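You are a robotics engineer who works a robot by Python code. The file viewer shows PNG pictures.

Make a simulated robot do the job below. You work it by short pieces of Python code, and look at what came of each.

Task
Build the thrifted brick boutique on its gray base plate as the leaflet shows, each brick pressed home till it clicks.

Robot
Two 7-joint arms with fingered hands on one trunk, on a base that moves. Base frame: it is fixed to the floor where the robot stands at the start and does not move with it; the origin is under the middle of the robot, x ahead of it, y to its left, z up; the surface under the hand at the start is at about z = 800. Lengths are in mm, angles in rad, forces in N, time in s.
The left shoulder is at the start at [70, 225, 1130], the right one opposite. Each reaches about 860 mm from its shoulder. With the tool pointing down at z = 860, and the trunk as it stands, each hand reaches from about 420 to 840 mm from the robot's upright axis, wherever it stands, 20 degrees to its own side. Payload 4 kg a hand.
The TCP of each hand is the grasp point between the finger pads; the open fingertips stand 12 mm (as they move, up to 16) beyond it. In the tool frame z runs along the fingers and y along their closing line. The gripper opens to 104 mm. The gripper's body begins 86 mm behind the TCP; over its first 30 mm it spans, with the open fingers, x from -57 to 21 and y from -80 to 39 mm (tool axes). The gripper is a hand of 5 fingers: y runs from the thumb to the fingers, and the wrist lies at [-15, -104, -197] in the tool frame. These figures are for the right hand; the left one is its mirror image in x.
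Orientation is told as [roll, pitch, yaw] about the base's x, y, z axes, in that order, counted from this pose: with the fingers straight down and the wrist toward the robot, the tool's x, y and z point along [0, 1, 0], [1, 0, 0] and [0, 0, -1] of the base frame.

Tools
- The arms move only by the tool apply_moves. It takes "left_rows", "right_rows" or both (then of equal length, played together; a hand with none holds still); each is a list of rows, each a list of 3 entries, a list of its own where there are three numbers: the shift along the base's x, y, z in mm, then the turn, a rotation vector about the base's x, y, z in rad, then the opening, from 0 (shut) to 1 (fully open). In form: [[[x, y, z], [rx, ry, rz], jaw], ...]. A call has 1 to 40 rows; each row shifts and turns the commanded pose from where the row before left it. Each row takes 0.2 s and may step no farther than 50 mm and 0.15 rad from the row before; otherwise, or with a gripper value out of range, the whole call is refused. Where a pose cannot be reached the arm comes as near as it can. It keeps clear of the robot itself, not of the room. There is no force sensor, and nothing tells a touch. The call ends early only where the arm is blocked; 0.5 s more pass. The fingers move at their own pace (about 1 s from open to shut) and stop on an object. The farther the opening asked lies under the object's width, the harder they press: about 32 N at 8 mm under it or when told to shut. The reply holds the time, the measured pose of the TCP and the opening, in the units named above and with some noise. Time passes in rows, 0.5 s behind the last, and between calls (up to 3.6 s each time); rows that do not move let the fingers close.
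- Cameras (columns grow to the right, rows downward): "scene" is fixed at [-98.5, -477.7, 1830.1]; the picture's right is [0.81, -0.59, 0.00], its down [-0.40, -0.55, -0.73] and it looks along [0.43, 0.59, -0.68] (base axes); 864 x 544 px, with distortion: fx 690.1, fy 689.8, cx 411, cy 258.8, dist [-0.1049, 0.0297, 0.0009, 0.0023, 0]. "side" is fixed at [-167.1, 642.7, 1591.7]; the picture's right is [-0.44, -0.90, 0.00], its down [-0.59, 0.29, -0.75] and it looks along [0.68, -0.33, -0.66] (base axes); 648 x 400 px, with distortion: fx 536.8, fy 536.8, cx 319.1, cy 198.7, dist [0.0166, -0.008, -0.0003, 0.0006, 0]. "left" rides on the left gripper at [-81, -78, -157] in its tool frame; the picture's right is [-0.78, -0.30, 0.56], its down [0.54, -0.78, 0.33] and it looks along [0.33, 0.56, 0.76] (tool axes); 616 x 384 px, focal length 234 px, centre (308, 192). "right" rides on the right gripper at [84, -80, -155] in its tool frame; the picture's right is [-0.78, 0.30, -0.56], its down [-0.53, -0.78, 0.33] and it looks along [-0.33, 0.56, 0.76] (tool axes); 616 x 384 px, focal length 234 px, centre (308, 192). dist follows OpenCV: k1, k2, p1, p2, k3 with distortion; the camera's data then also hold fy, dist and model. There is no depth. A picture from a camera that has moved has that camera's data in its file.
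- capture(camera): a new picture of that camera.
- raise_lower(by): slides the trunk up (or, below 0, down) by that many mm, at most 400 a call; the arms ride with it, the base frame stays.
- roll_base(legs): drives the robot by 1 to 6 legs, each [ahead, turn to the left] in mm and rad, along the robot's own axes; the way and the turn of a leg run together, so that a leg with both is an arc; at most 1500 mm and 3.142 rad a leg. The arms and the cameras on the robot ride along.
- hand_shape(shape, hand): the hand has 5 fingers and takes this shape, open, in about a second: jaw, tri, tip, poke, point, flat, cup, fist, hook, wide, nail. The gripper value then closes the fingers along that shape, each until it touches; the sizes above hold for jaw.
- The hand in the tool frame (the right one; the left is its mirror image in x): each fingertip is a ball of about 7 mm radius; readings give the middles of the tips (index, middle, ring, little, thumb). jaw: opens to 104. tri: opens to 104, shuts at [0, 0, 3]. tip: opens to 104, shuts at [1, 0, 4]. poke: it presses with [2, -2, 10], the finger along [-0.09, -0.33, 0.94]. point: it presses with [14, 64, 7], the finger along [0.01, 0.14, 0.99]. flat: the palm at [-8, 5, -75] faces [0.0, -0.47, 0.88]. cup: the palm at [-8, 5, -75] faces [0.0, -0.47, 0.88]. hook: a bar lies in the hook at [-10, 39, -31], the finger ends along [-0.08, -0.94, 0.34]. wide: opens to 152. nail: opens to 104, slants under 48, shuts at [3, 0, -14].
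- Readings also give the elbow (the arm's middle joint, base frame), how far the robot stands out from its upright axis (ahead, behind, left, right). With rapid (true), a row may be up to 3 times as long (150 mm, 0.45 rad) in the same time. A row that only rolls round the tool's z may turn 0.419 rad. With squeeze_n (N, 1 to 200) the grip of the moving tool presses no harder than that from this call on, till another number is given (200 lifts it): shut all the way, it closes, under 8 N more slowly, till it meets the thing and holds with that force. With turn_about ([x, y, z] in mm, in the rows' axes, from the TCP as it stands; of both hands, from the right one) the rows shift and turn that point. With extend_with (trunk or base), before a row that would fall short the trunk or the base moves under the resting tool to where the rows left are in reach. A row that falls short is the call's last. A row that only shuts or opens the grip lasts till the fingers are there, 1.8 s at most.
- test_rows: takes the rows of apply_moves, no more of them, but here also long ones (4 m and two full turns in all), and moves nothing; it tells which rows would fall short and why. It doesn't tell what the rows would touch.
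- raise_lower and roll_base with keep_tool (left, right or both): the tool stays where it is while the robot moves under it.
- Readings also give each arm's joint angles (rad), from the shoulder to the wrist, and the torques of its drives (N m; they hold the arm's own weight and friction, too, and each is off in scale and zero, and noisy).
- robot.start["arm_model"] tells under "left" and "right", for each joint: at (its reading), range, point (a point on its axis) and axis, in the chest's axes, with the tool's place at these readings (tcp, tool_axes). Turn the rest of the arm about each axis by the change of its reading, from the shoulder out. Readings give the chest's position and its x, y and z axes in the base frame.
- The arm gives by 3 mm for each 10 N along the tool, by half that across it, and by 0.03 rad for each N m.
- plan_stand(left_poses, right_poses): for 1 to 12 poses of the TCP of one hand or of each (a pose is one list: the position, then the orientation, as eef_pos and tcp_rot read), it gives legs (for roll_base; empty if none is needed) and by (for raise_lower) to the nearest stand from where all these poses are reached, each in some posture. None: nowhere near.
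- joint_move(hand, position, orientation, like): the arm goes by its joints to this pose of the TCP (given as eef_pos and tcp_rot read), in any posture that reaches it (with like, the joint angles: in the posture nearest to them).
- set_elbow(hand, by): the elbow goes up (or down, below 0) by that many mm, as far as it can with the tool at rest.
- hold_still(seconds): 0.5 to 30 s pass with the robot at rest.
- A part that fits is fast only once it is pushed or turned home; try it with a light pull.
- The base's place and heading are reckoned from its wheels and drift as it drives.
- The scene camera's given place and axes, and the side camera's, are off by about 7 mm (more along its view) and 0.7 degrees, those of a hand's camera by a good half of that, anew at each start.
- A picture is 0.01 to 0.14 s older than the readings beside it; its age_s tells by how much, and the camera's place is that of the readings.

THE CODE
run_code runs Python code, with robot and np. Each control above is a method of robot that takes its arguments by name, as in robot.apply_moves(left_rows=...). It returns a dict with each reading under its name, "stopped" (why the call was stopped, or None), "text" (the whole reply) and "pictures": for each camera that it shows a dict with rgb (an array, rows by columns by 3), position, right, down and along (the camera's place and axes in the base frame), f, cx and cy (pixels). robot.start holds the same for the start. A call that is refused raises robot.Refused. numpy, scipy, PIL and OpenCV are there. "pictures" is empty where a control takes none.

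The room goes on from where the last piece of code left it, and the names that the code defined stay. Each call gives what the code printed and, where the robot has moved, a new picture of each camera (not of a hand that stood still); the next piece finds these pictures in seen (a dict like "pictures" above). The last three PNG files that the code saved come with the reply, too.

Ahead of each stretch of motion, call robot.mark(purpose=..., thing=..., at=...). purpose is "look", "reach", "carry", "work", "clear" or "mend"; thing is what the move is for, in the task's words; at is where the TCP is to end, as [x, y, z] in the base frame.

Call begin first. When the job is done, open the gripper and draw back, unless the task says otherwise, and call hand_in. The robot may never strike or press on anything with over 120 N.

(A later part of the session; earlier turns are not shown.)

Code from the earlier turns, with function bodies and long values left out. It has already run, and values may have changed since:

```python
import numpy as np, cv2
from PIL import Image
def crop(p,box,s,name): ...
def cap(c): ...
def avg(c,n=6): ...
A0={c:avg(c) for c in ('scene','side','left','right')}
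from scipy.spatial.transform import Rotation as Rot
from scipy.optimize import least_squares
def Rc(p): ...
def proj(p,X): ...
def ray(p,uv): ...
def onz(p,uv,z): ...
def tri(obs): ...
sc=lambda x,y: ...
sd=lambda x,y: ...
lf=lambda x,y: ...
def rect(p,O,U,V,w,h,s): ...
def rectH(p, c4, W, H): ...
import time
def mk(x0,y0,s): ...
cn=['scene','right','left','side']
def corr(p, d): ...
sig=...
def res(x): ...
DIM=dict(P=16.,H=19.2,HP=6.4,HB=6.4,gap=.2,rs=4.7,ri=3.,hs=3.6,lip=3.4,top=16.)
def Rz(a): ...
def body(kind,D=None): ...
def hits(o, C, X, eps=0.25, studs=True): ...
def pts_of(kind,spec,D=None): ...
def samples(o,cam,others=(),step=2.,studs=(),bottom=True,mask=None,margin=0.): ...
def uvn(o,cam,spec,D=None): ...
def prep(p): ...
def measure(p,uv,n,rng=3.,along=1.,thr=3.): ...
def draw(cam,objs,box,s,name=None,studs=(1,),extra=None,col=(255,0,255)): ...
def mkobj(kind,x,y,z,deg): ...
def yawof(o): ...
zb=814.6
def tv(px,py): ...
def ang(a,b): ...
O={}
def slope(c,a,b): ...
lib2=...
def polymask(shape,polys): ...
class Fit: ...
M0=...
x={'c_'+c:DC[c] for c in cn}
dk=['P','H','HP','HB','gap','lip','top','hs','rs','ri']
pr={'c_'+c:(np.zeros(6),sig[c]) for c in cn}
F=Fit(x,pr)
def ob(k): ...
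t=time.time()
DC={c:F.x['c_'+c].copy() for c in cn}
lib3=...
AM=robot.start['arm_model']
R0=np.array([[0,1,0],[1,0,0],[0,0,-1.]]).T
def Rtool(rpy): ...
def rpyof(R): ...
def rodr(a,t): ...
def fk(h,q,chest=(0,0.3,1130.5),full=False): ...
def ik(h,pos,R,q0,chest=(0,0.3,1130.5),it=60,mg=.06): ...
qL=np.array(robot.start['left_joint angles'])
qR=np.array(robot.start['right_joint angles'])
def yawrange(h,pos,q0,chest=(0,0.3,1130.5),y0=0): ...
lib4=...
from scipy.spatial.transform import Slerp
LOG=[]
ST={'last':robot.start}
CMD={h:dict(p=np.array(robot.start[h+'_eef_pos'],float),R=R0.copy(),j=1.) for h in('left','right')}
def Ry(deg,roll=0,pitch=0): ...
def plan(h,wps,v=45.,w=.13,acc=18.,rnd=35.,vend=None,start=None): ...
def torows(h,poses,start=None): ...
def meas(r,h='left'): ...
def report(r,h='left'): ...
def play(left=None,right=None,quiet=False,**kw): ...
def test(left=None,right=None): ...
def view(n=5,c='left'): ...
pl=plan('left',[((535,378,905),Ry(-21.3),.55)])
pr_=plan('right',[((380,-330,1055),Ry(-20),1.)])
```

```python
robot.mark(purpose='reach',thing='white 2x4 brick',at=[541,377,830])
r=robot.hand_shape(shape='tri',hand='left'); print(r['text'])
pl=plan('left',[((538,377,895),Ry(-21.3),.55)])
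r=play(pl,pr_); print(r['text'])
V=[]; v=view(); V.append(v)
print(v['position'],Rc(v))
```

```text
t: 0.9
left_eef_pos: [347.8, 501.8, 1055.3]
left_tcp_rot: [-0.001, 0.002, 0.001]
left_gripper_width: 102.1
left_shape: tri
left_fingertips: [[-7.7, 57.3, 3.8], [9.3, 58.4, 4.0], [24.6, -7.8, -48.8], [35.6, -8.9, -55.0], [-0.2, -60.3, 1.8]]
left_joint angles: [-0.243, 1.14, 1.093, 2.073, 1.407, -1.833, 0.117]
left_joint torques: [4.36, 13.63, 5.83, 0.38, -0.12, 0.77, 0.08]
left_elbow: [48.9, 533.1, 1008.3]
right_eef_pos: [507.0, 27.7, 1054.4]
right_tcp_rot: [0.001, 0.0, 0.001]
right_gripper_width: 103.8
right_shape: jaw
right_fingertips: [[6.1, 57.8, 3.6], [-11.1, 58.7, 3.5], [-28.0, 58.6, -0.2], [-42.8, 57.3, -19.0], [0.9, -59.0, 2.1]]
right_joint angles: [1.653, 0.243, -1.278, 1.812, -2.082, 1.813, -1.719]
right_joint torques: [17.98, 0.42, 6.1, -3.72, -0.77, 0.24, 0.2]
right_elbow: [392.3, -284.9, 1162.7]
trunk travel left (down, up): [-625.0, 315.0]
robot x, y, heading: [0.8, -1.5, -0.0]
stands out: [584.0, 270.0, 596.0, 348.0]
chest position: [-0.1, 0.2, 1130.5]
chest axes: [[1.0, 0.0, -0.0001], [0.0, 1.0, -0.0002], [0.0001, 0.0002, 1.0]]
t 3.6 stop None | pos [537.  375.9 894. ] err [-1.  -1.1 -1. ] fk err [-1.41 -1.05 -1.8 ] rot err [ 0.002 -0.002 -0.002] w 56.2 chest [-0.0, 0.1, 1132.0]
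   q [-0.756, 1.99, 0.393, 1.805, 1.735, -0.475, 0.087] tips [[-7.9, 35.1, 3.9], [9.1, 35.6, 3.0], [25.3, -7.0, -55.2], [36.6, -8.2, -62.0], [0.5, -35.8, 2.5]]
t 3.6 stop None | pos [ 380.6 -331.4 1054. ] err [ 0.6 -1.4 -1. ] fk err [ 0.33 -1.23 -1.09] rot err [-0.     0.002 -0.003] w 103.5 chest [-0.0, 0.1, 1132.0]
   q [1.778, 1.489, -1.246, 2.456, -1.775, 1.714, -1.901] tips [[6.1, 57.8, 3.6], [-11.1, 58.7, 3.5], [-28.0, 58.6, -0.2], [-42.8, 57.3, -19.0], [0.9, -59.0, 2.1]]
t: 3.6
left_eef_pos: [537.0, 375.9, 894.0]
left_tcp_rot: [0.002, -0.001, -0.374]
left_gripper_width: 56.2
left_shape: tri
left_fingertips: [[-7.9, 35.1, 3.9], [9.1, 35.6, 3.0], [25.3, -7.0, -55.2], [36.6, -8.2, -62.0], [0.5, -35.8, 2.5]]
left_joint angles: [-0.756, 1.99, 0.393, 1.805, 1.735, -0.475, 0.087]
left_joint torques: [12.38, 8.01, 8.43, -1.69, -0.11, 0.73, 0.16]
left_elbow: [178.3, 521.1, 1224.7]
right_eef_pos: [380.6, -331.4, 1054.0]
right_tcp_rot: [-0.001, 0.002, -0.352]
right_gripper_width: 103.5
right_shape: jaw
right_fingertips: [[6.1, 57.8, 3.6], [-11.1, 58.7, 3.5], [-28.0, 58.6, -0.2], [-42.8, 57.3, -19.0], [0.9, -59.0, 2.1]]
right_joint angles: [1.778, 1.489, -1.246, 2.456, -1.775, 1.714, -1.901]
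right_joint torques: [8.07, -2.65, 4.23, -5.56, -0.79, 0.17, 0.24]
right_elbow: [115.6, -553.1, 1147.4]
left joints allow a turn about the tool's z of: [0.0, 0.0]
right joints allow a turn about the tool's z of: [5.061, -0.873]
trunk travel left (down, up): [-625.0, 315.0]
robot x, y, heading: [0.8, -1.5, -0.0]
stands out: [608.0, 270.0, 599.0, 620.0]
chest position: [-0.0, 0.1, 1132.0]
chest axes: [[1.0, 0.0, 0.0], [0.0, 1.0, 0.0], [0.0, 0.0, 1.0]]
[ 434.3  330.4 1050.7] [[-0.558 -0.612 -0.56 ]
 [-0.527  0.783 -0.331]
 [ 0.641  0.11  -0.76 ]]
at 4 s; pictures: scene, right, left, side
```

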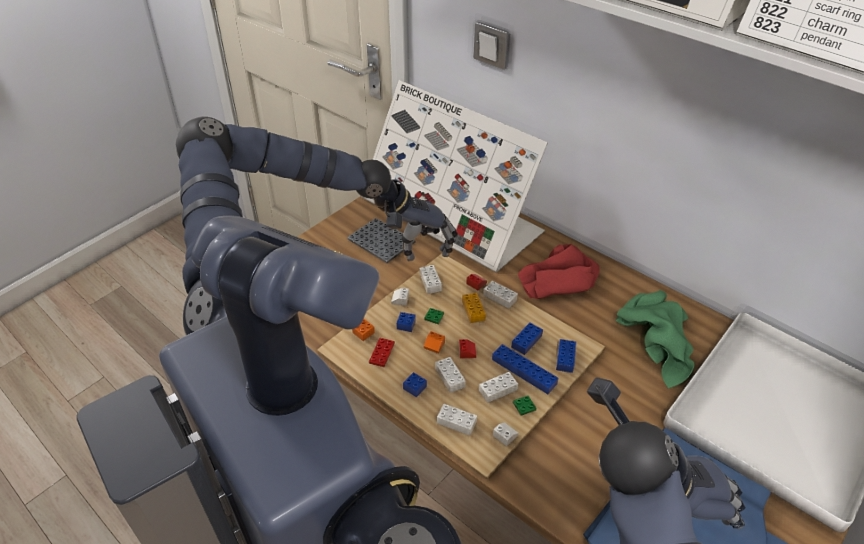

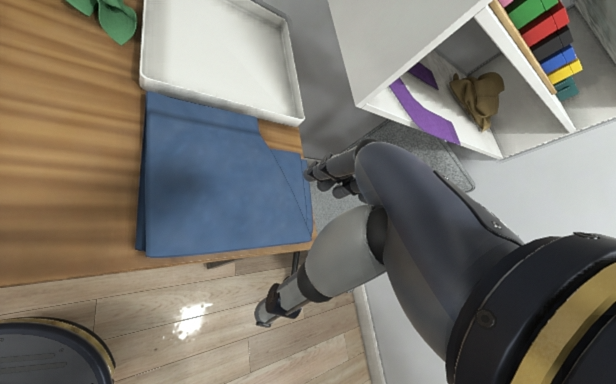

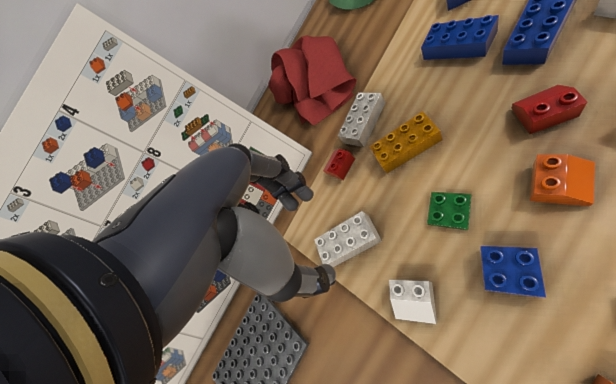

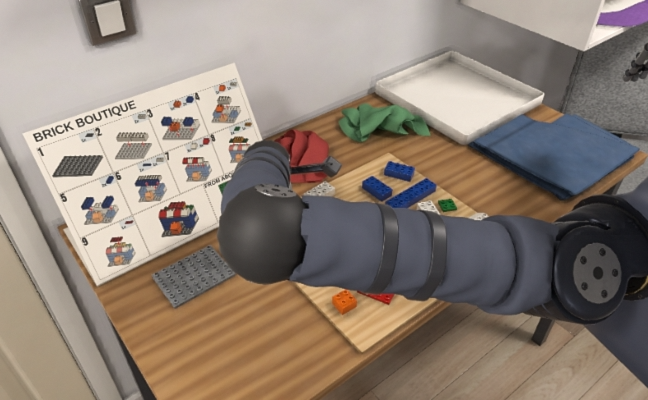

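```python
def tipsW(r,h='left'):
    p,R=meas(r,h); return np.array(r[h+'_fingertips'])@R.T+p
c=corr(v,DC['left'])
draw(c,O.values(),(200,120,480,384),4,'a.png',extra=tipsW(v['read']))
crop(v,(220,130,400,320),6,'b.png')
A1={c:view(6,c) for c in('scene','side')}
crop(A1['scene'],(340,140,500,300),6,'c.png')
```

```text
at 4 s; pictures: a.png, b.png, c.png
```

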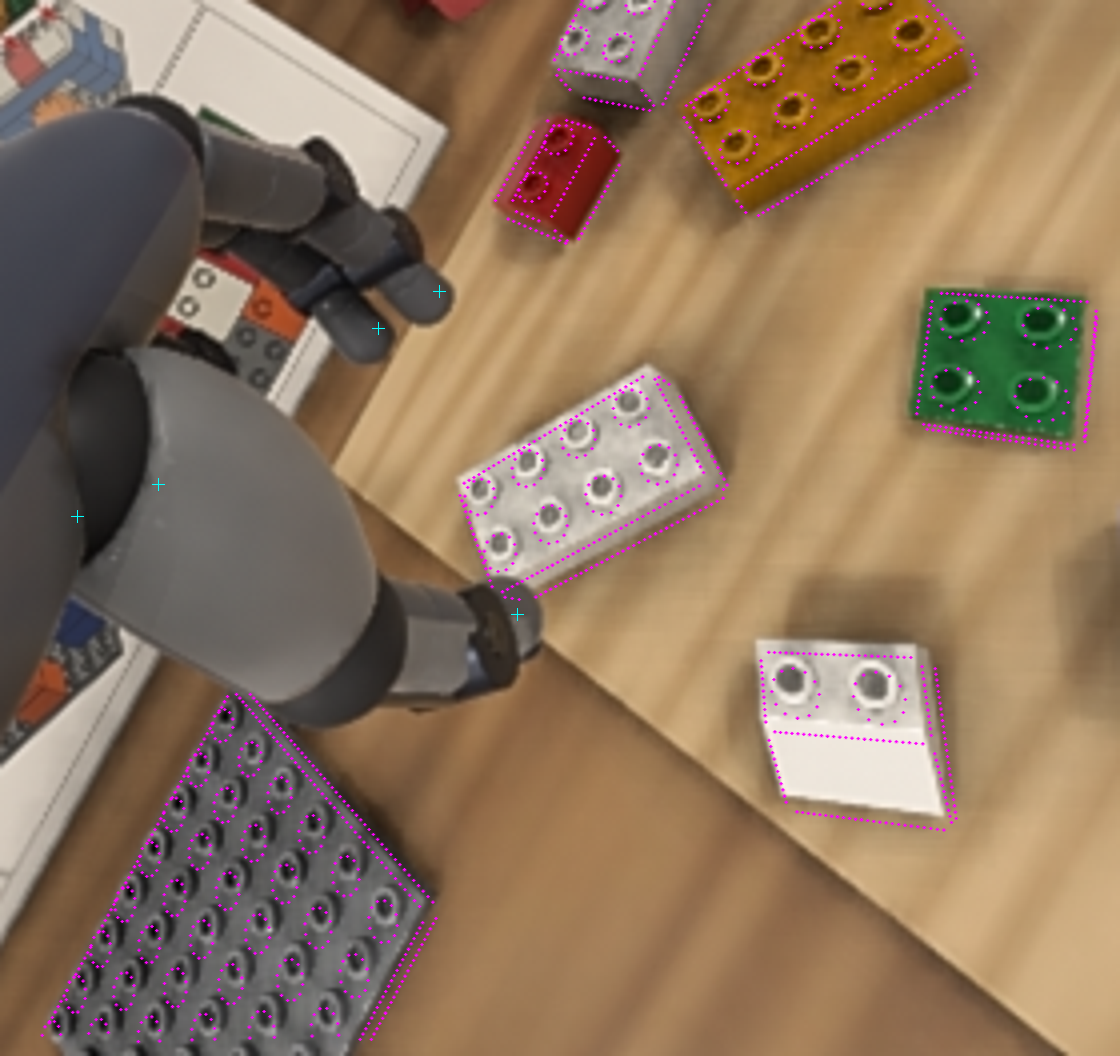

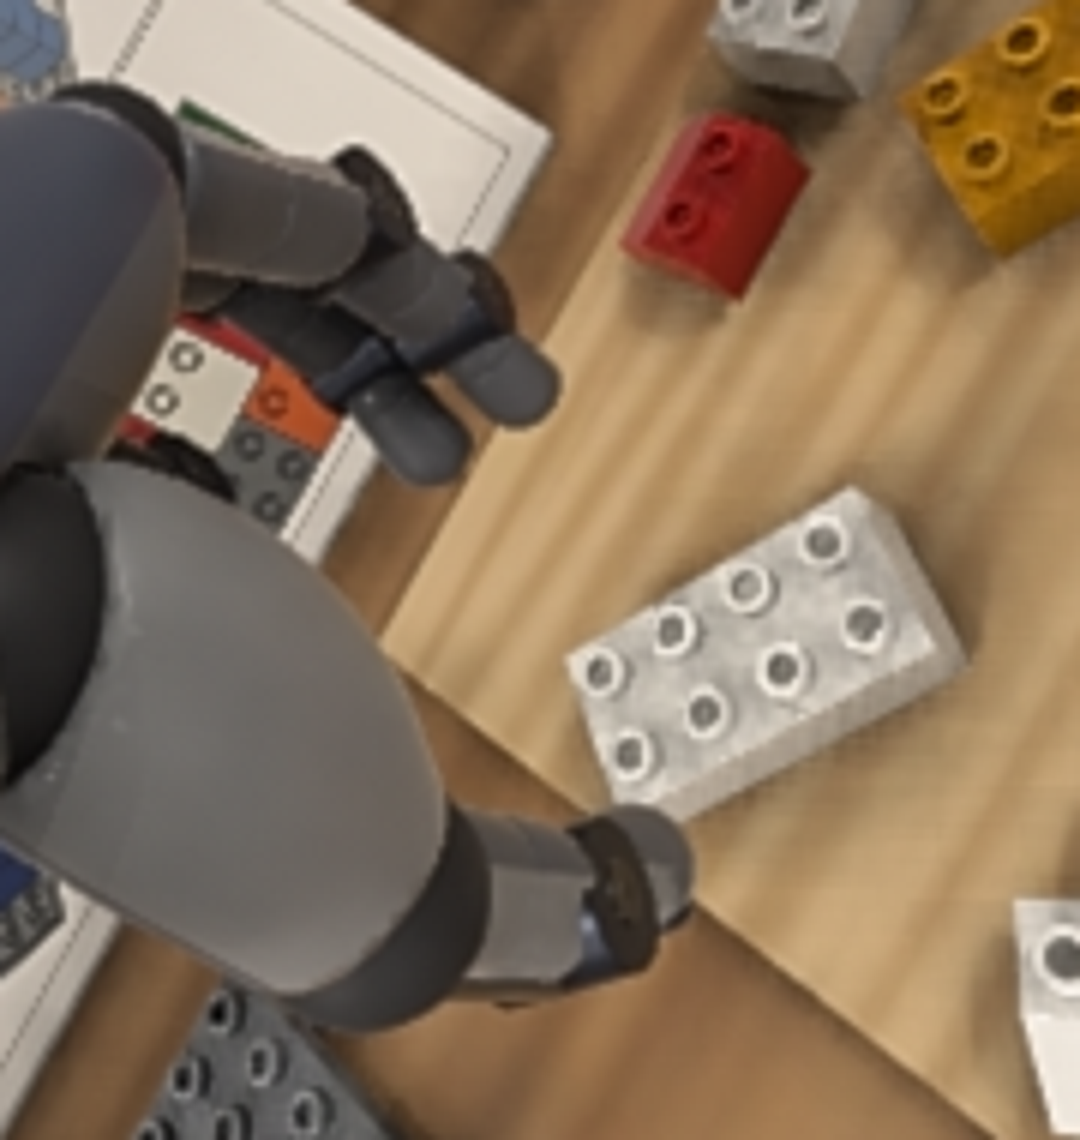

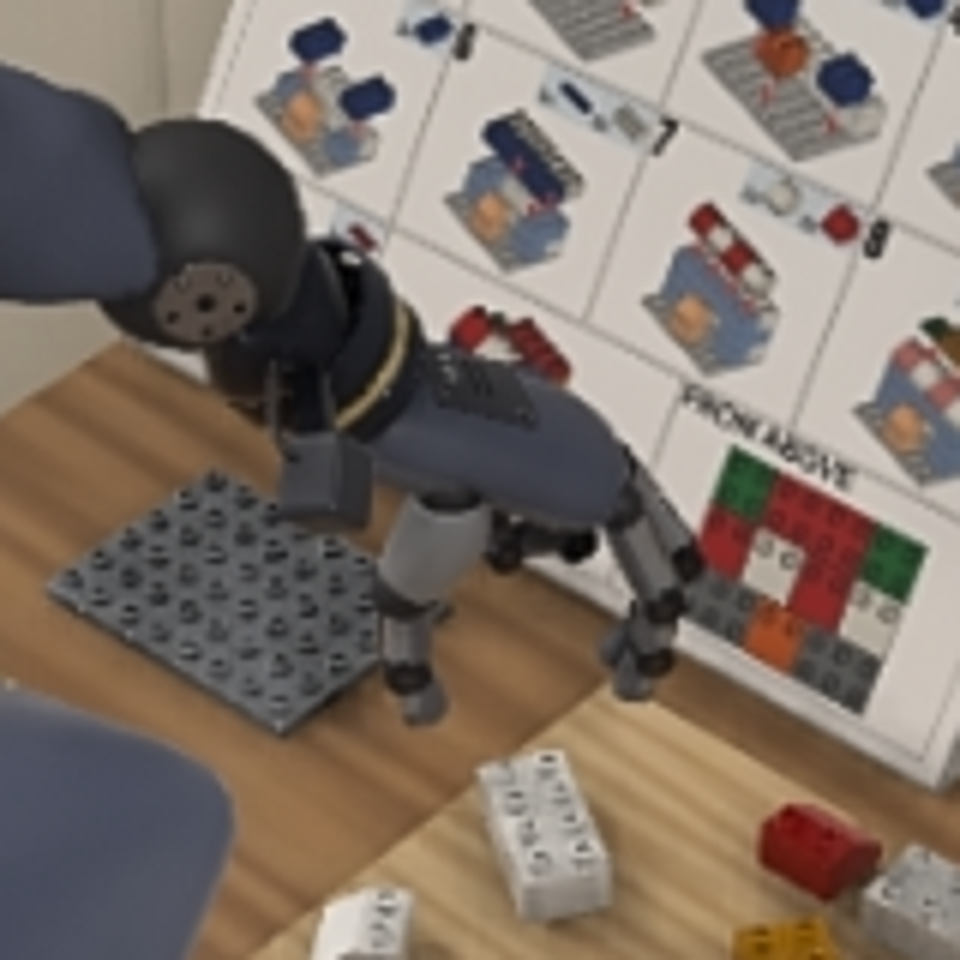

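```python
lib5=r'''
def handmask(v,grow=0):
    m=np.zeros((384,616),np.uint8)
    cv2.fillPoly(m,[np.int32([(0,232),(50,226),(92,234),(140,190),(195,152),(232,139),(256,146),(262,175),(258,205),(282,226),(298,258),(302,292),(285,306),(255,296),(221,274),(200,305),(168,342),(165,384),(0,384)])],1)
    r=v['read']; c=corr(v,DC['left']); uv=proj(c,tipsW(r)); 
    for i,b in((0,(245,152)),(1,(235,185)),(4,(285,285))):
        t=uv[i]; b=np.array(b,float); d=(t-b); n=np.array([d[1],-d[0]])/np.linalg.norm(d)
        mid=b+d*.6+n*(9 if i<2 else 0)
        cv2.circle(m,tuple(np.int32(t)),12,1,-1)
        cv2.line(m,tuple(np.int32(t)),tuple(np.int32(mid)),1,25); cv2.line(m,tuple(np.int32(b)),tuple(np.int32(mid)),1,30 if i<2 else 40)
    if grow: m=cv2.dilate(m,np.ones((2*grow+1,)*2,np.uint8))
    return m>0
'''
open('lib5.py','w').write(lib5); exec(lib5)
def bigfit(views,dimfree=True,rngs=(4,3,2,1.5,1.5),vs=(1.,.002)):
    x={'c_'+c:DC[c] for c in cn}; x.update({k:[o['p'][0],o['p'][1],np.radians(yawof(o))] for k,o in O0.items()}); x['z']=[O0['Y']['p'][2],O0['base']['p'][2]]
    pr={'c_'+c:(np.zeros(6),sig[c]) for c in cn}
    if dimfree: x['dim']=[DIM[k] for k in dk]; pr['dim']=(np.array([16,19.2,6.4,6.4,.3,6.4,16,4.5,4.7,2.7]),[.3,1,1,2,.3,2,1,1,.5,.5])
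    for i,w in enumerate(views):
        if w['name'] in('left','right'): x['v%d'%i]=w.get('dv',np.zeros(6)); pr['v%d'%i]=(np.zeros(6),[vs[0]]*3+[vs[1]]*3)
    F=Fit(x,pr); F.dk=dk
    def ob(k): return lambda x:dict(kind=O0[k]['kind'],p=np.array([x[k][0],x[k][1],x['z'][1 if k=='base' else 0]]),R=Rz(x[k][2]))
    for i,w in enumerate(views):
        c=w['name']; hand=c in('left','right')
        for k in w.get('see',O0):
            F.items.append(dict(view=w,key=(i,k),cam=(lambda x,w=w,c=c,i=i:corr(w,x['c_'+c]+x.get('v%d'%i,0))),obj=ob(k),deps=['c_'+c,k,'z','v%d'%i],mask=w.get('mask'),studs=(2,) if hand else ()))
    F.run(rngs)
    for c in cn: DC[c]=F.x['c_'+c].copy()
    for k in O0: O0[k]=ob(k)(F.x)
    for i,w in enumerate(views):
        if 'v%d'%i in F.x: w['dv']=F.x['v%d'%i].copy()
    return F
import copy
O0=copy.deepcopy(O)
for c in cn: A0[c]['name']=c; A0[c]['mask']=M0[c]
A0['left']['read']=robot.start
v['mask']=handmask(v)
VW=[A0[c] for c in cn]+[v]
F=bigfit(VW)
for k in F.x:
    if k[:2]=='c_' or k[0]=='v' or k in('z','dim','W1','base'): print(k,F.x[k],F.sd[k])
c=corr(v,DC['left']+v['dv'])
im=draw(c,O0.values(),(200,120,480,384),4,None,extra=tipsW(v['read']),studs=(2,))
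mm=cv2.resize(v['mask'][120:384,200:480].astype(np.uint8),None,fx=4,fy=4,interpolation=0); im[mm>0]=(im[mm>0]*.7+[0,60,0]).astype(np.uint8); Image.fromarray(im).save('a.png')
```

```text
n 8958 mad 0.171
c_scene [-5.213 -4.628 -5.035  0.016 -0.014  0.006] [2.747 2.275 4.762 0.001 0.002 0.002]
c_right [ 5.831  0.599  6.923  0.001  0.007 -0.002] [1.995 1.917 2.472 0.002 0.002 0.003]
c_left [-1.499  2.37   1.122 -0.003  0.005  0.001] [1.915 1.963 2.53  0.002 0.002 0.002]
c_side [ 4.005  3.805  2.864 -0.005 -0.005 -0.001] [2.679 2.201 3.786 0.001 0.002 0.002]
W1 [544.034 376.653  -1.944] [2.383 2.153 0.004]
base [541.535 563.464  -1.357] [2.55  2.616 0.003]
z [808.573 805.334] [3.028 3.055]
dim [16.036 18.344  5.357  0.235  0.512  6.32  15.806  4.604  4.7    2.612] [0.073 0.111 0.146 0.197 0.038 0.135 0.094 0.056 0.5   0.018]
v1 [ 0.648  0.067  0.433  0.     0.001 -0.   ] [0.969 0.967 0.98  0.002 0.002 0.002]
v2 [-0.252 -0.112  0.995  0.     0.001 -0.   ] [0.806 0.785 0.811 0.001 0.001 0.001]
v4 [ 0.086  0.376 -0.924 -0.001 -0.     0.   ] [0.786 0.779 0.837 0.001 0.001 0.001]
at 4 s; pictures: a.png
```

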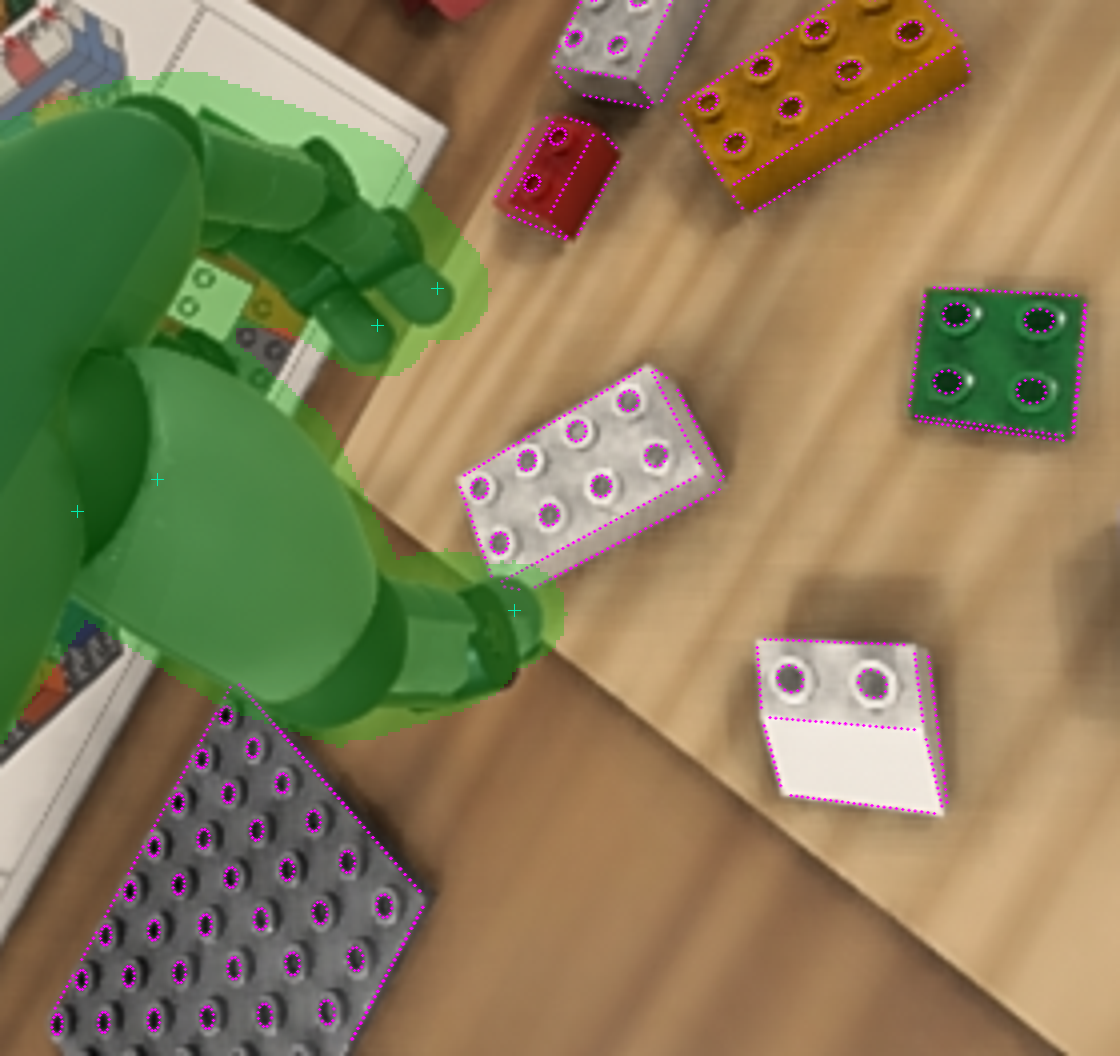

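```python
def campose_in_tool(w,h='left'):
    p,R=meas(w['read'],h); return (w['position']-p)@R, Rc(w)@R
for w in (A0['left'],v): print(*campose_in_tool(w))
for w in (A0['left'],v):
    p,R=fk('left',w['read']['left_joint angles'],w['read']['chest position']); print((w['position']-p)@R, Rc(w)@R)
def balls(c,Cs,r=7.,n=48):
    out=[]
    for C in Cs:
        d=C-c['position']; L=np.linalg.norm(d); d/=L; a=np.cross(d,[0,0,1.]); a/=np.linalg.norm(a); b=np.cross(d,a)
        t=np.arange(n)*2*np.pi/n; out.append(proj(c,C+r*(np.cos(t)[:,None]*a+np.sin(t)[:,None]*b)))
    return np.array(out)
def dots(im,uv,box,s,col=(0,255,255)):
    for u,w in np.reshape(uv,(-1,2)): cv2.circle(im,(int((u+.5-box[0])*s*8-4),int((w+.5-box[1])*s*8-4)),8,col,-1,cv2.LINE_AA,3)
c=corr(v,DC['left']+v['dv']); box=(265,165,335,225)
im=draw(c,[],box,14); dots(im,balls(c,tipsW(v['read'])[[0,1]]),box,14); Image.fromarray(im).save('a.png')
box=(290,245,350,305)
im=draw(c,[],box,14); dots(im,balls(c,tipsW(v['read'])[[4]]),box,14); Image.fromarray(im).save('b.png')
w=A0['left'];c=corr(w,DC['left']+w['dv']); box=(250,150,360,330)
im=draw(c,[],box,6); dots(im,balls(c,tipsW(w['read'])),box,6); Image.fromarray(im).save('c.png')
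```

```text
[ -80.791  -79.995 -156.899] [[-0.774 -0.296  0.56 ]
 [ 0.537 -0.775  0.332]
 [ 0.335  0.558  0.759]]
[ -79.562  -78.821 -156.938] [[-0.775 -0.296  0.558]
 [ 0.535 -0.777  0.331]
 [ 0.335  0.556  0.761]]
[ -80.535  -79.077 -156.757] [[-0.776 -0.297  0.557]
 [ 0.536 -0.776  0.332]
 [ 0.334  0.555  0.762]]
[ -79.337  -78.882 -157.56 ] [[-0.775 -0.296  0.559]
 [ 0.536 -0.776  0.333]
 [ 0.335  0.558  0.76 ]]
at 4 s; pictures: a.png, b.png, c.png
```

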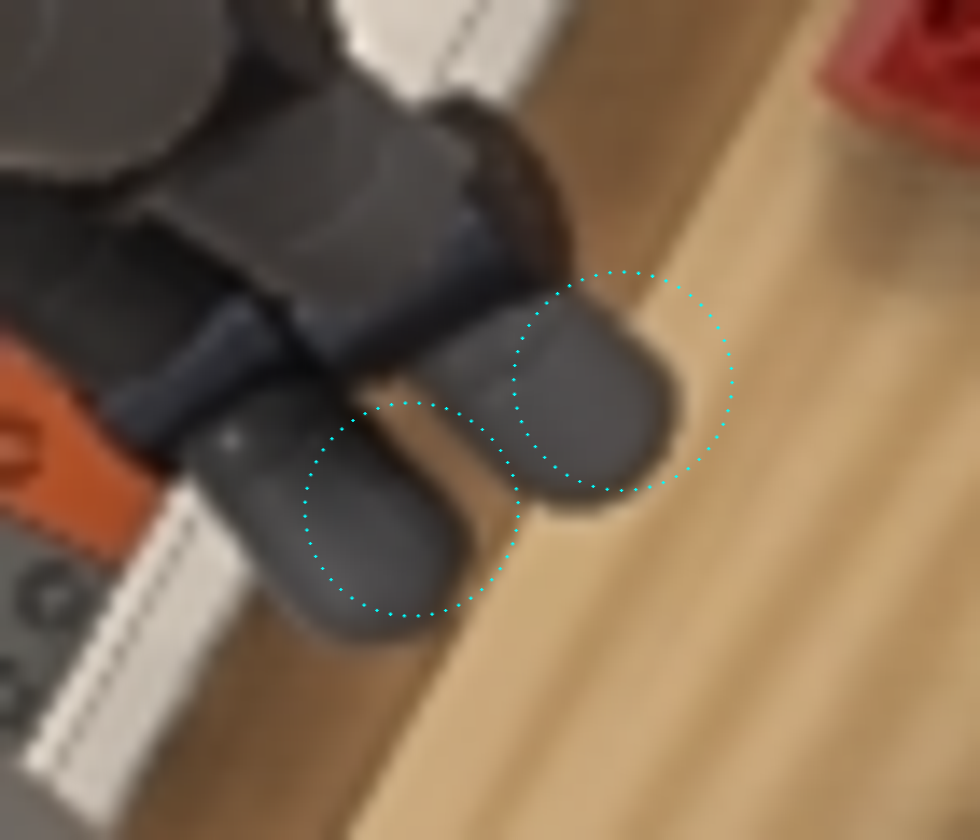

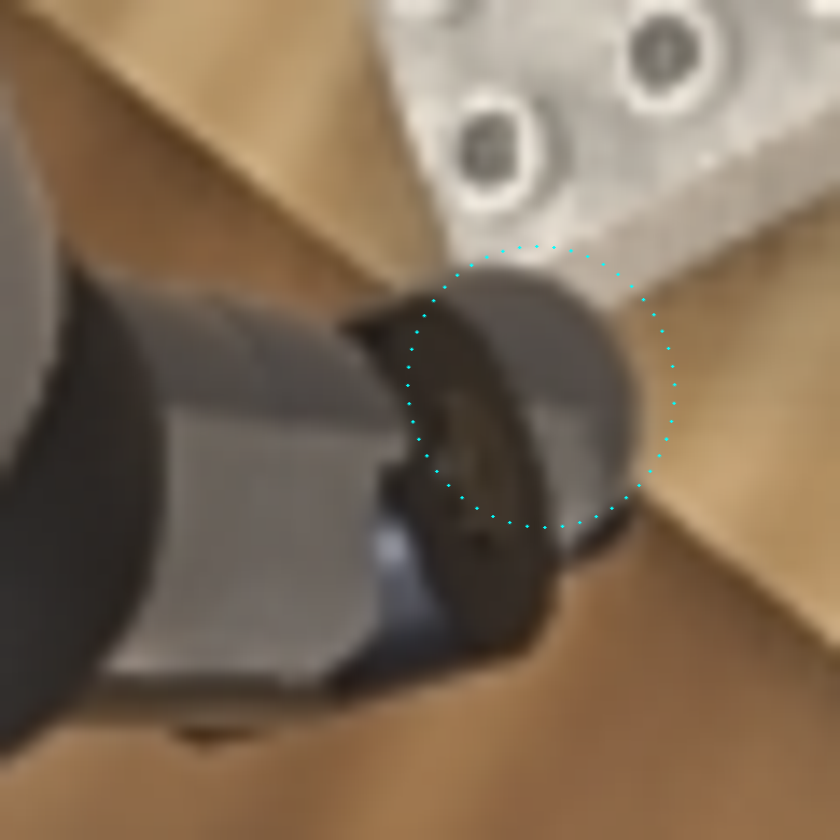

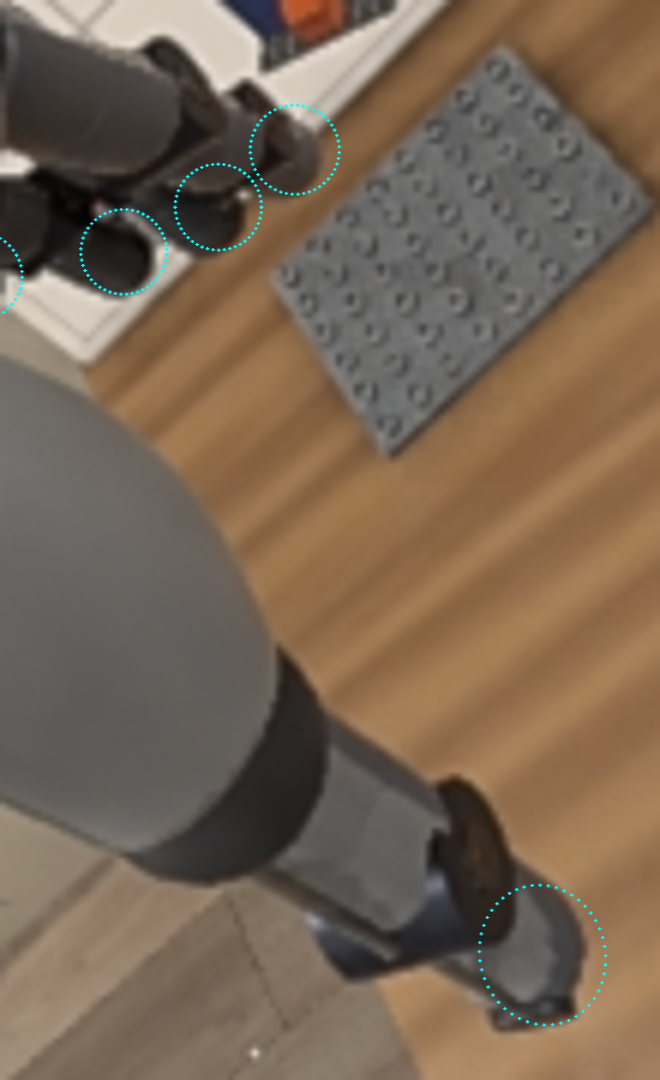

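```python
MR0=Rot.from_matrix(np.array([[-0.775,-0.296,0.5585],[0.536,-0.776,0.332],[0.335,0.557,0.7605]])).as_matrix() if np.linalg.det(np.array([[-0.775,-0.296,0.5585],[0.536,-0.776,0.332],[0.335,0.557,0.7605]]))>0 else None
MP0=np.array([-80.2,-79.2,-157.])
TOOLCAM=dict(position=MP0,right=MR0[0],down=MR0[1],along=MR0[2],f=233.5,cx=308.,cy=192.)
t2=np.array(v['read']['left_fingertips']); t1=np.array(robot.start['left_fingertips'])
TIPOBS=[(t2[0],(305.7,193.9)),(t2[1],(291.1,203.4)),(t2[4],(325.4,273.8)),(t1[2],(267.8,191.5)),(t1[1],(283.5,184.3)),(t1[0],(295.8,174.8)),(t1[4],(336.2,307.8))]
def rtip(d): 
    c=corr(TOOLCAM,np.r_[d,DC['left'][3:]]); return np.concatenate([proj(c,X)[0]-uv for X,uv in TIPOBS])
s=least_squares(rtip,np.zeros(3)); print(s.x,s.fun.reshape(-1,2),np.sqrt(np.diag(np.linalg.inv(s.jac.T@s.jac)))*.6)
```

```text
[1.041 1.772 0.178] [[-0.051 -0.578]
 [-0.415 -0.975]
 [-1.406 -0.112]
 [ 0.577  0.463]
 [ 0.521  0.289]
 [ 0.814  0.325]
 [ 0.301  0.509]] [0.194 0.24  0.793]
at 4 s; pictures: none, as the robot has not moved
```

```python
CT1=corr(TOOLCAM,np.r_[s.x,DC['left'][3:]]); ROT1=DC['left'][3:].copy()
lib6=r'''
def camtool(d):
    q=dict(CT1); M=Rc(CT1); Rr=Rot.from_rotvec(np.array(d[3:6])@M).as_matrix(); o=np.array([0,0,3.])
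    q['position']=o+Rr@(CT1['position']-o)+np.array(d[:3])@M; q['right'],q['down'],q['along']=M@Rr.T; return q
def sources(w):
    r=w['read']; a=meas(r); b=fk('left',r['left_joint angles'],r['chest position'])
    U,_,Vt=np.linalg.svd(Rc(w).T@MR0); R=U@Vt; c=(w['position']-R@MP0,R)
    return a,b,c
def tool0(w):
    if 'T0' not in w:
        ss=sources(w); wt=SW
        w['T0']=(sum(k*s[0] for k,s in zip(wt,ss)), Rot.from_matrix([s[1]@R0.T for s in ss]).mean(weights=wt).as_matrix()@R0)
    return w['T0']
def toolof(w,dv=None):
    p,R=tool0(w); dv=w.get('dv',np.zeros(6)) if dv is None else dv
    return p+dv[:3], Rot.from_rotvec(dv[3:]).as_matrix()@R
def camat(w,p,R,d=None):
    c=camtool(DC['left'] if d is None else d); q=dict(w); q['position']=p+R@c['position']; q['right'],q['down'],q['along']=Rc(c)@R.T; return q
def camof(w,d=None,dv=None):
    if w['name']=='left': return camat(w,*toolof(w,dv),d)
    return corr(w,DC[w['name']] if d is None else d)
def handmask(v,grow=0):
    m=np.zeros((384,616),np.uint8)
    cv2.fillPoly(m,[np.int32([(0,232),(50,226),(92,234),(140,190),(195,152),(232,139),(256,146),(258,175),(255,203)] +[(221,274),(200,305),(168,342),(165,384),(0,384)])],1)
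    c=camtool(DC['left']); tp=np.array(v['read']['left_fingertips']); uv=proj(c,tp)
    k=uv[4]-np.array([325,274]); 
    cv2.fillPoly(m,[np.int32(np.array([(225,203),(258,205),(282,226),(298,258),(302,292),(285,306),(255,296),(221,274)])+np.array([0,0,.15,.4,.5,.5,.3,0])[:,None]*k)],1)
    for i,b in((0,(245,152)),(1,(235,185)),(4,np.array((285,283))+.5*k)):
        t=uv[i]; b=np.array(b,float); d=(t-b); n=np.array([d[1],-d[0]])/np.linalg.norm(d)
        if i<2: mid=b+d*.72+n*8
        else: mid=t+np.array([-8,5])
        cv2.circle(m,tuple(np.int32(t.round())),10 if i<2 else 12,1,-1)
        cv2.line(m,tuple(np.int32(t.round())),tuple(np.int32(mid)),1,19); cv2.line(m,tuple(np.int32(b)),tuple(np.int32(mid)),1,27 if i<2 else 34)
    if grow: m=cv2.dilate(m,np.ones((2*grow+1,)*2,np.uint8))
    return m>0
def bigfit(views,dimfree=True,rngs=(4,3,2,1.5,1.5),vs=(.7,.002)):
    x={'c_'+c:DC[c] for c in cn}; x.update({k:[o['p'][0],o['p'][1],np.radians(yawof(o))] for k,o in O0.items()}); x['z']=[O0['Y']['p'][2],O0['base']['p'][2]]
    pr={'c_'+c:(np.zeros(6),sig[c]) for c in cn}; pr['c_left']=(np.r_[0,0,0,-ROT1],[.3,.3,.8,.006,.006,.006])
    if dimfree: x['dim']=[DIM[k] for k in dk]; pr['dim']=(np.array([16,19.2,6.4,6.4,.3,6.4,16,4.5,4.7,2.7]),[.02,1,1,.001,.3,2,1,1,.5,.5])
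    for i,w in enumerate(views):
        if w['name']=='left': x['v%d'%i]=w.get('dv',np.zeros(6)); pr['v%d'%i]=(np.zeros(6),[vs[0]]*3+[vs[1]]*3)
    F=Fit(x,pr); F.dk=dk
    def ob(k): return lambda x:dict(kind=O0[k]['kind'],p=np.array([x[k][0],x[k][1],x['z'][1 if k=='base' else 0]]),R=Rz(x[k][2]))
    for i,w in enumerate(views):
        c=w['name']; hand=c in('left','right')
        for k in w.get('see',O0):
            F.items.append(dict(view=w,key=(i,k),cam=(lambda x,w=w,c=c,i=i:camof(w,x['c_'+c],x.get('v%d'%i))),obj=ob(k),deps=['c_'+c,k,'z','v%d'%i],mask=w.get('mask'),studs=(2,) if hand else (),bottom=k!='base'))
    F.run(rngs)
    for c in cn: DC[c]=F.x['c_'+c].copy()
    for k in O0: O0[k]=ob(k)(F.x)
    for i,w in enumerate(views):
        if 'v%d'%i in F.x: w['dv']=F.x['v%d'%i].copy()
    for k in F.x:
        if k[:2]=='c_' or k[0]=='v' or k in('z','dim','base'): print(k,F.x[k],F.sd[k])
    return F
def srcerr(w):
    p,R=toolof(w)
    return np.array([np.r_[a-p,Rot.from_matrix(b@R.T).as_rotvec()*1000] for a,b in sources(w)+((w['cmd']['p'],w['cmd']['R']),)]).round(1)
'''
open('lib6.py','w').write(lib6); exec(lib6)
SW=[1/3,1/3,1/3]
DC['left']=np.zeros(6); A0['left']['cmd']=dict(p=np.array(robot.start['left_eef_pos']),R=R0)
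for w in VW: w.pop('dv',None)
O0['base']['p'][2]-=6.2; DIM['HB']=6.4
v['mask']=handmask(v); A0['left']['mask']=handmask(A0['left'])
F=bigfit(VW)
print(O0['W1']['p'],yawof(O0['W1']))
print(srcerr(v),srcerr(A0['left']),sep='\n')
```

```text
n 8728 mad 0.178
c_scene [-4.898 -2.331 -5.237  0.016 -0.014  0.007] [2.565 1.538 1.919 0.001 0.002 0.002]
c_right [ 7.233  3.144  7.654  0.001  0.008 -0.002] [0.884 0.906 0.961 0.002 0.002 0.002]
c_left [-0.051  0.045  0.067  0.     0.001  0.001] [0.297 0.298 0.765 0.002 0.002 0.002]
c_side [ 4.652  3.848  4.222 -0.006 -0.003 -0.001] [1.916 1.223 1.32  0.001 0.002 0.002]
base [540.07  560.758  -1.358] [0.839 0.69  0.002]
z [808.476 799.369] [0.912 0.931]
dim [16.004 18.307  5.286  6.4    0.439  6.353 15.507  4.59   4.7    2.589] [0.019 0.078 0.146 0.001 0.039 0.136 0.066 0.053 0.5   0.014]
v2 [ 0.3    0.139 -0.969 -0.001  0.    -0.001] [0.534 0.537 0.511 0.001 0.001 0.001]
v4 [-0.273  0.343  1.003  0.001 -0.     0.   ] [0.522 0.545 0.511 0.001 0.001 0.001]
[542.494 374.299 808.476] -111.43134949386025
[[ 0.3 -0.6 -0.7 -1.4 -1.  -1. ]
 [-0.1 -0.5 -1.5 -0.4  1.2  0. ]
 [ 0.7  0.  -0.8 -1.1  0.2 -0.4]
 [ 1.3  0.5  0.3 -2.9  0.7  1.2]]
[[ 0.  -0.   0.7 -0.1  0.9  1.4]
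 [-0.4  0.1  1.3  2.8 -1.8  0.4]
 [-0.5 -0.5  0.8  1.1 -0.2  0.2]
 [ 0.  -0.   0.7  2.9 -1.1  0.3]]
at 4 s; pictures: none, as the robot has not moved
```

```python
O=copy.deepcopy(O0)
o=O['W1']; yw=yawof(o)+90
r=play(plan('left',[((o['p'][0],o['p'][1],860),Ry(yw),.5),((o['p'][0],o['p'][1],825),None,.46)]))
v=view(); v['mask']=handmask(v); VW.append(v)
F=bigfit(VW); print(srcerr(v))
p,R=toolof(v); print(p,(O0['W1']['p']-p)@R)
c=camof(v); box=(250,160,400,300)
im=draw(c,O0.values(),box,7,studs=(2,)); dots(im,balls(c,np.array(r['left_fingertips'])[[0,1,4]]@R.T+p),box,7); Image.fromarray(im).save('a.png')
```

```text
t 4.9 stop None | pos [544.2 368.6 837. ] err [ 1.71 -5.7  12.  ] fk err [ 0.44 -4.75 10.03] rot err [ 0.002  0.002 -0.002] w 48.0 chest [-2.6, -1.2, 1132.7]
   q [-0.962, 2.075, 0.407, 1.738, 1.689, -0.295, 0.145] tips [[-8.3, 30.4, 3.4], [9.1, 30.8, 3.8], [25.2, -6.5, -55.5], [36.6, -8.2, -62.0], [0.3, -32.5, 1.7]]
n 10604 mad 0.175
c_scene [-5.893 -2.475 -5.815  0.015 -0.013  0.007] [2.488 1.472 1.845 0.001 0.002 0.002]
c_right [ 7.582  3.41   8.042  0.     0.007 -0.002] [0.828 0.798 0.909 0.001 0.002 0.002]
c_left [-0.054  0.052  0.062  0.001  0.001  0.001] [0.296 0.297 0.763 0.002 0.001 0.002]
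c_side [ 5.065  3.919  3.759 -0.006 -0.003 -0.001] [1.915 1.19  1.305 0.001 0.002 0.002]
base [540.422 560.701  -1.36 ] [0.794 0.601 0.002]
z [807.922 798.291] [0.829 0.844]
dim [16.01  18.46   5.512  6.4    0.481  6.399 15.781  4.504  4.7    2.62 ] [0.018 0.06  0.127 0.001 0.032 0.092 0.041 0.04  0.5   0.012]
v2 [ 0.276  0.04  -1.288 -0.001  0.001 -0.   ] [0.483 0.498 0.45  0.001 0.001 0.001]
v4 [-0.107  0.145  0.347  0.     0.001  0.   ] [0.418 0.428 0.409 0.001 0.001 0.001]
v5 [-0.121  0.318  0.973  0.001 -0.001  0.   ] [0.422 0.434 0.423 0.001 0.001 0.001]
[[  0.3  -0.9   0.2  -0.5   1.2  -0.5]
 [ -0.9   0.1  -1.7  -1.6   1.3  -0.2]
 [  1.   -0.1  -1.4  -0.4   1.6   0.7]
 [ -1.4   4.8 -11.8  -2.6  -1.2   1.5]]
[543.863 369.491 836.752] [ 3.626 -2.875 28.843]
at 5 s; pictures: scene, left, side, a.png
```

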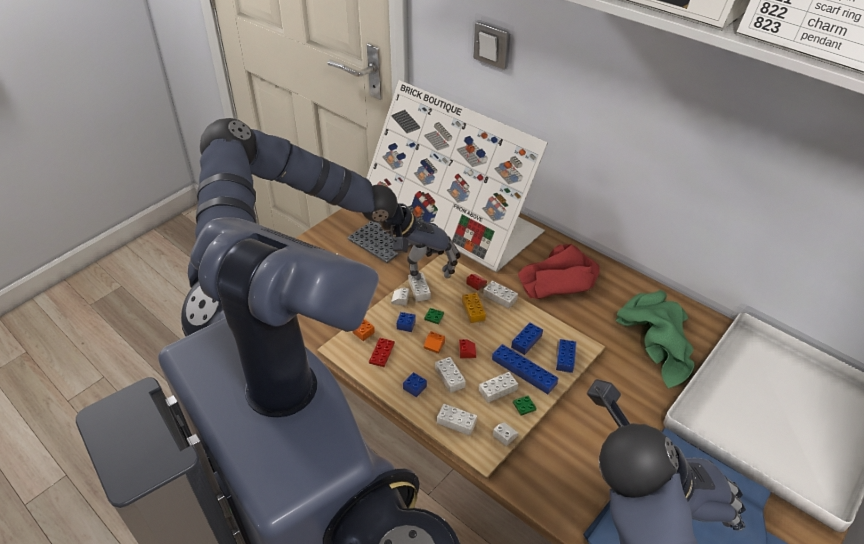

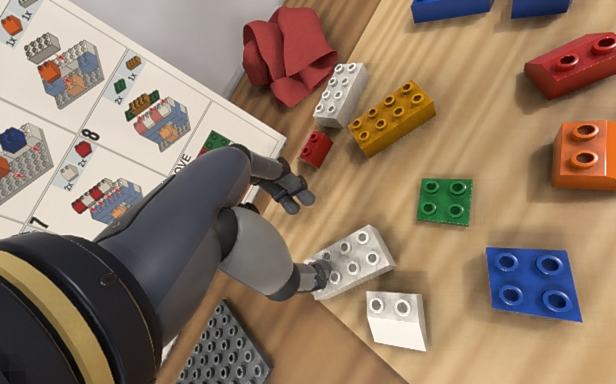

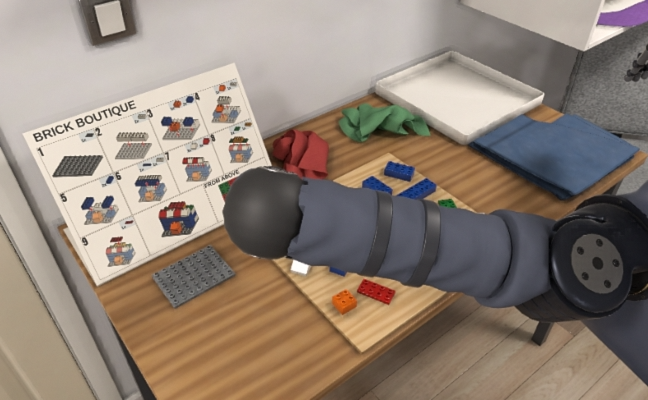

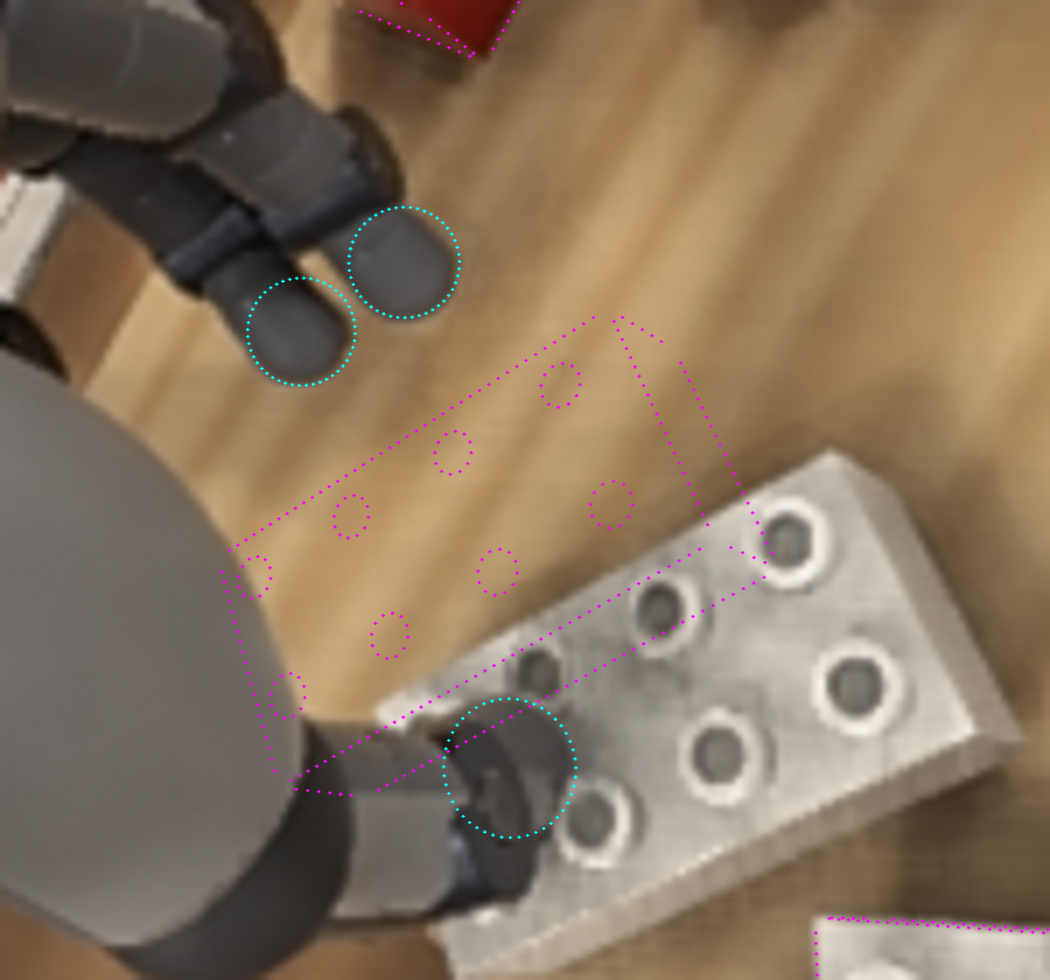

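```python
print(r['text'])
st=LOG[-2][0]['left']; o=O['W1']
pp=plan('left',[((o['p'][0],o['p'][1],860),Ry(yw),.5),((o['p'][0],o['p'][1],825),None,.46)],start=st)
for row in torows('left',pp,start=st): print(np.round(row[0],2),np.round(row[1],4),row[2])
c=camof(v); cc=mk(250,160,7)
P_=onz(c,[cc(787,541),cc(856,685),cc(719,755),cc(660,609),cc(592,822)],831); print(P_)
crop(v,(280,200,440,360),6,'a.png')
s1=view(4,'scene'); crop(s1,(370,190,490,320),8,'b.png')
```

```text
t: 4.9
left_eef_pos: [544.2, 368.6, 837.0]
left_tcp_rot: [0.001, 0.003, -0.376]
left_gripper_width: 48.0
left_shape: tri
left_fingertips: [[-8.3, 30.4, 3.4], [9.1, 30.8, 3.8], [25.2, -6.5, -55.5], [36.6, -8.2, -62.0], [0.3, -32.5, 1.7]]
left_joint angles: [-0.962, 2.075, 0.407, 1.738, 1.689, -0.295, 0.145]
left_joint torques: [3.2, 4.78, -0.32, -0.39, -0.34, -0.64, -0.03]
left_elbow: [215.6, 509.6, 1212.6]
right_eef_pos: [378.8, -333.4, 1052.9]
right_tcp_rot: [0.001, 0.0, -0.352]
right_gripper_width: 103.5
right_shape: jaw
right_fingertips: [[6.1, 57.8, 3.6], [-11.1, 58.7, 3.5], [-28.0, 58.6, -0.2], [-42.8, 57.3, -19.0], [0.9, -59.0, 2.1]]
right_joint angles: [1.777, 1.487, -1.248, 2.456, -1.778, 1.714, -1.899]
right_joint torques: [7.72, -1.99, 4.54, -5.61, -0.66, 0.12, 0.17]
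right_elbow: [115.6, -553.1, 1147.4]
left joints allow a turn about the tool's z of: [0.0, 0.0]
trunk travel left (down, up): [-625.0, 315.0]
robot x, y, heading: [0.8, -1.5, -0.0]
stands out: [613.0, 270.0, 584.0, 622.0]
chest position: [-2.6, -1.2, 1132.7]
chest axes: [[1.0, -0.0001, 0.0016], [0.0001, 1.0, 0.0018], [-0.0016, -0.0018, 1.0]]
[  1.49  -0.9  -11.6 ] [ 0.     0.    -0.001] 0.533425280486971
[  2.71  -1.63 -28.26] [ 0.     0.    -0.002] 0.4944769729993742
[  0.29  -0.17 -21.76] [0. 0. 0.] 0.4695769369442706
[ 0.    0.   -8.38] [0. 0. 0.] 0.46
[[507.893 344.325 831.   ]
 [493.105 350.255 831.   ]
 [499.003 365.145 831.   ]
 [513.913 358.916 831.   ]
 [504.688 380.011 831.   ]]
at 5 s; pictures: a.png, b.png
```

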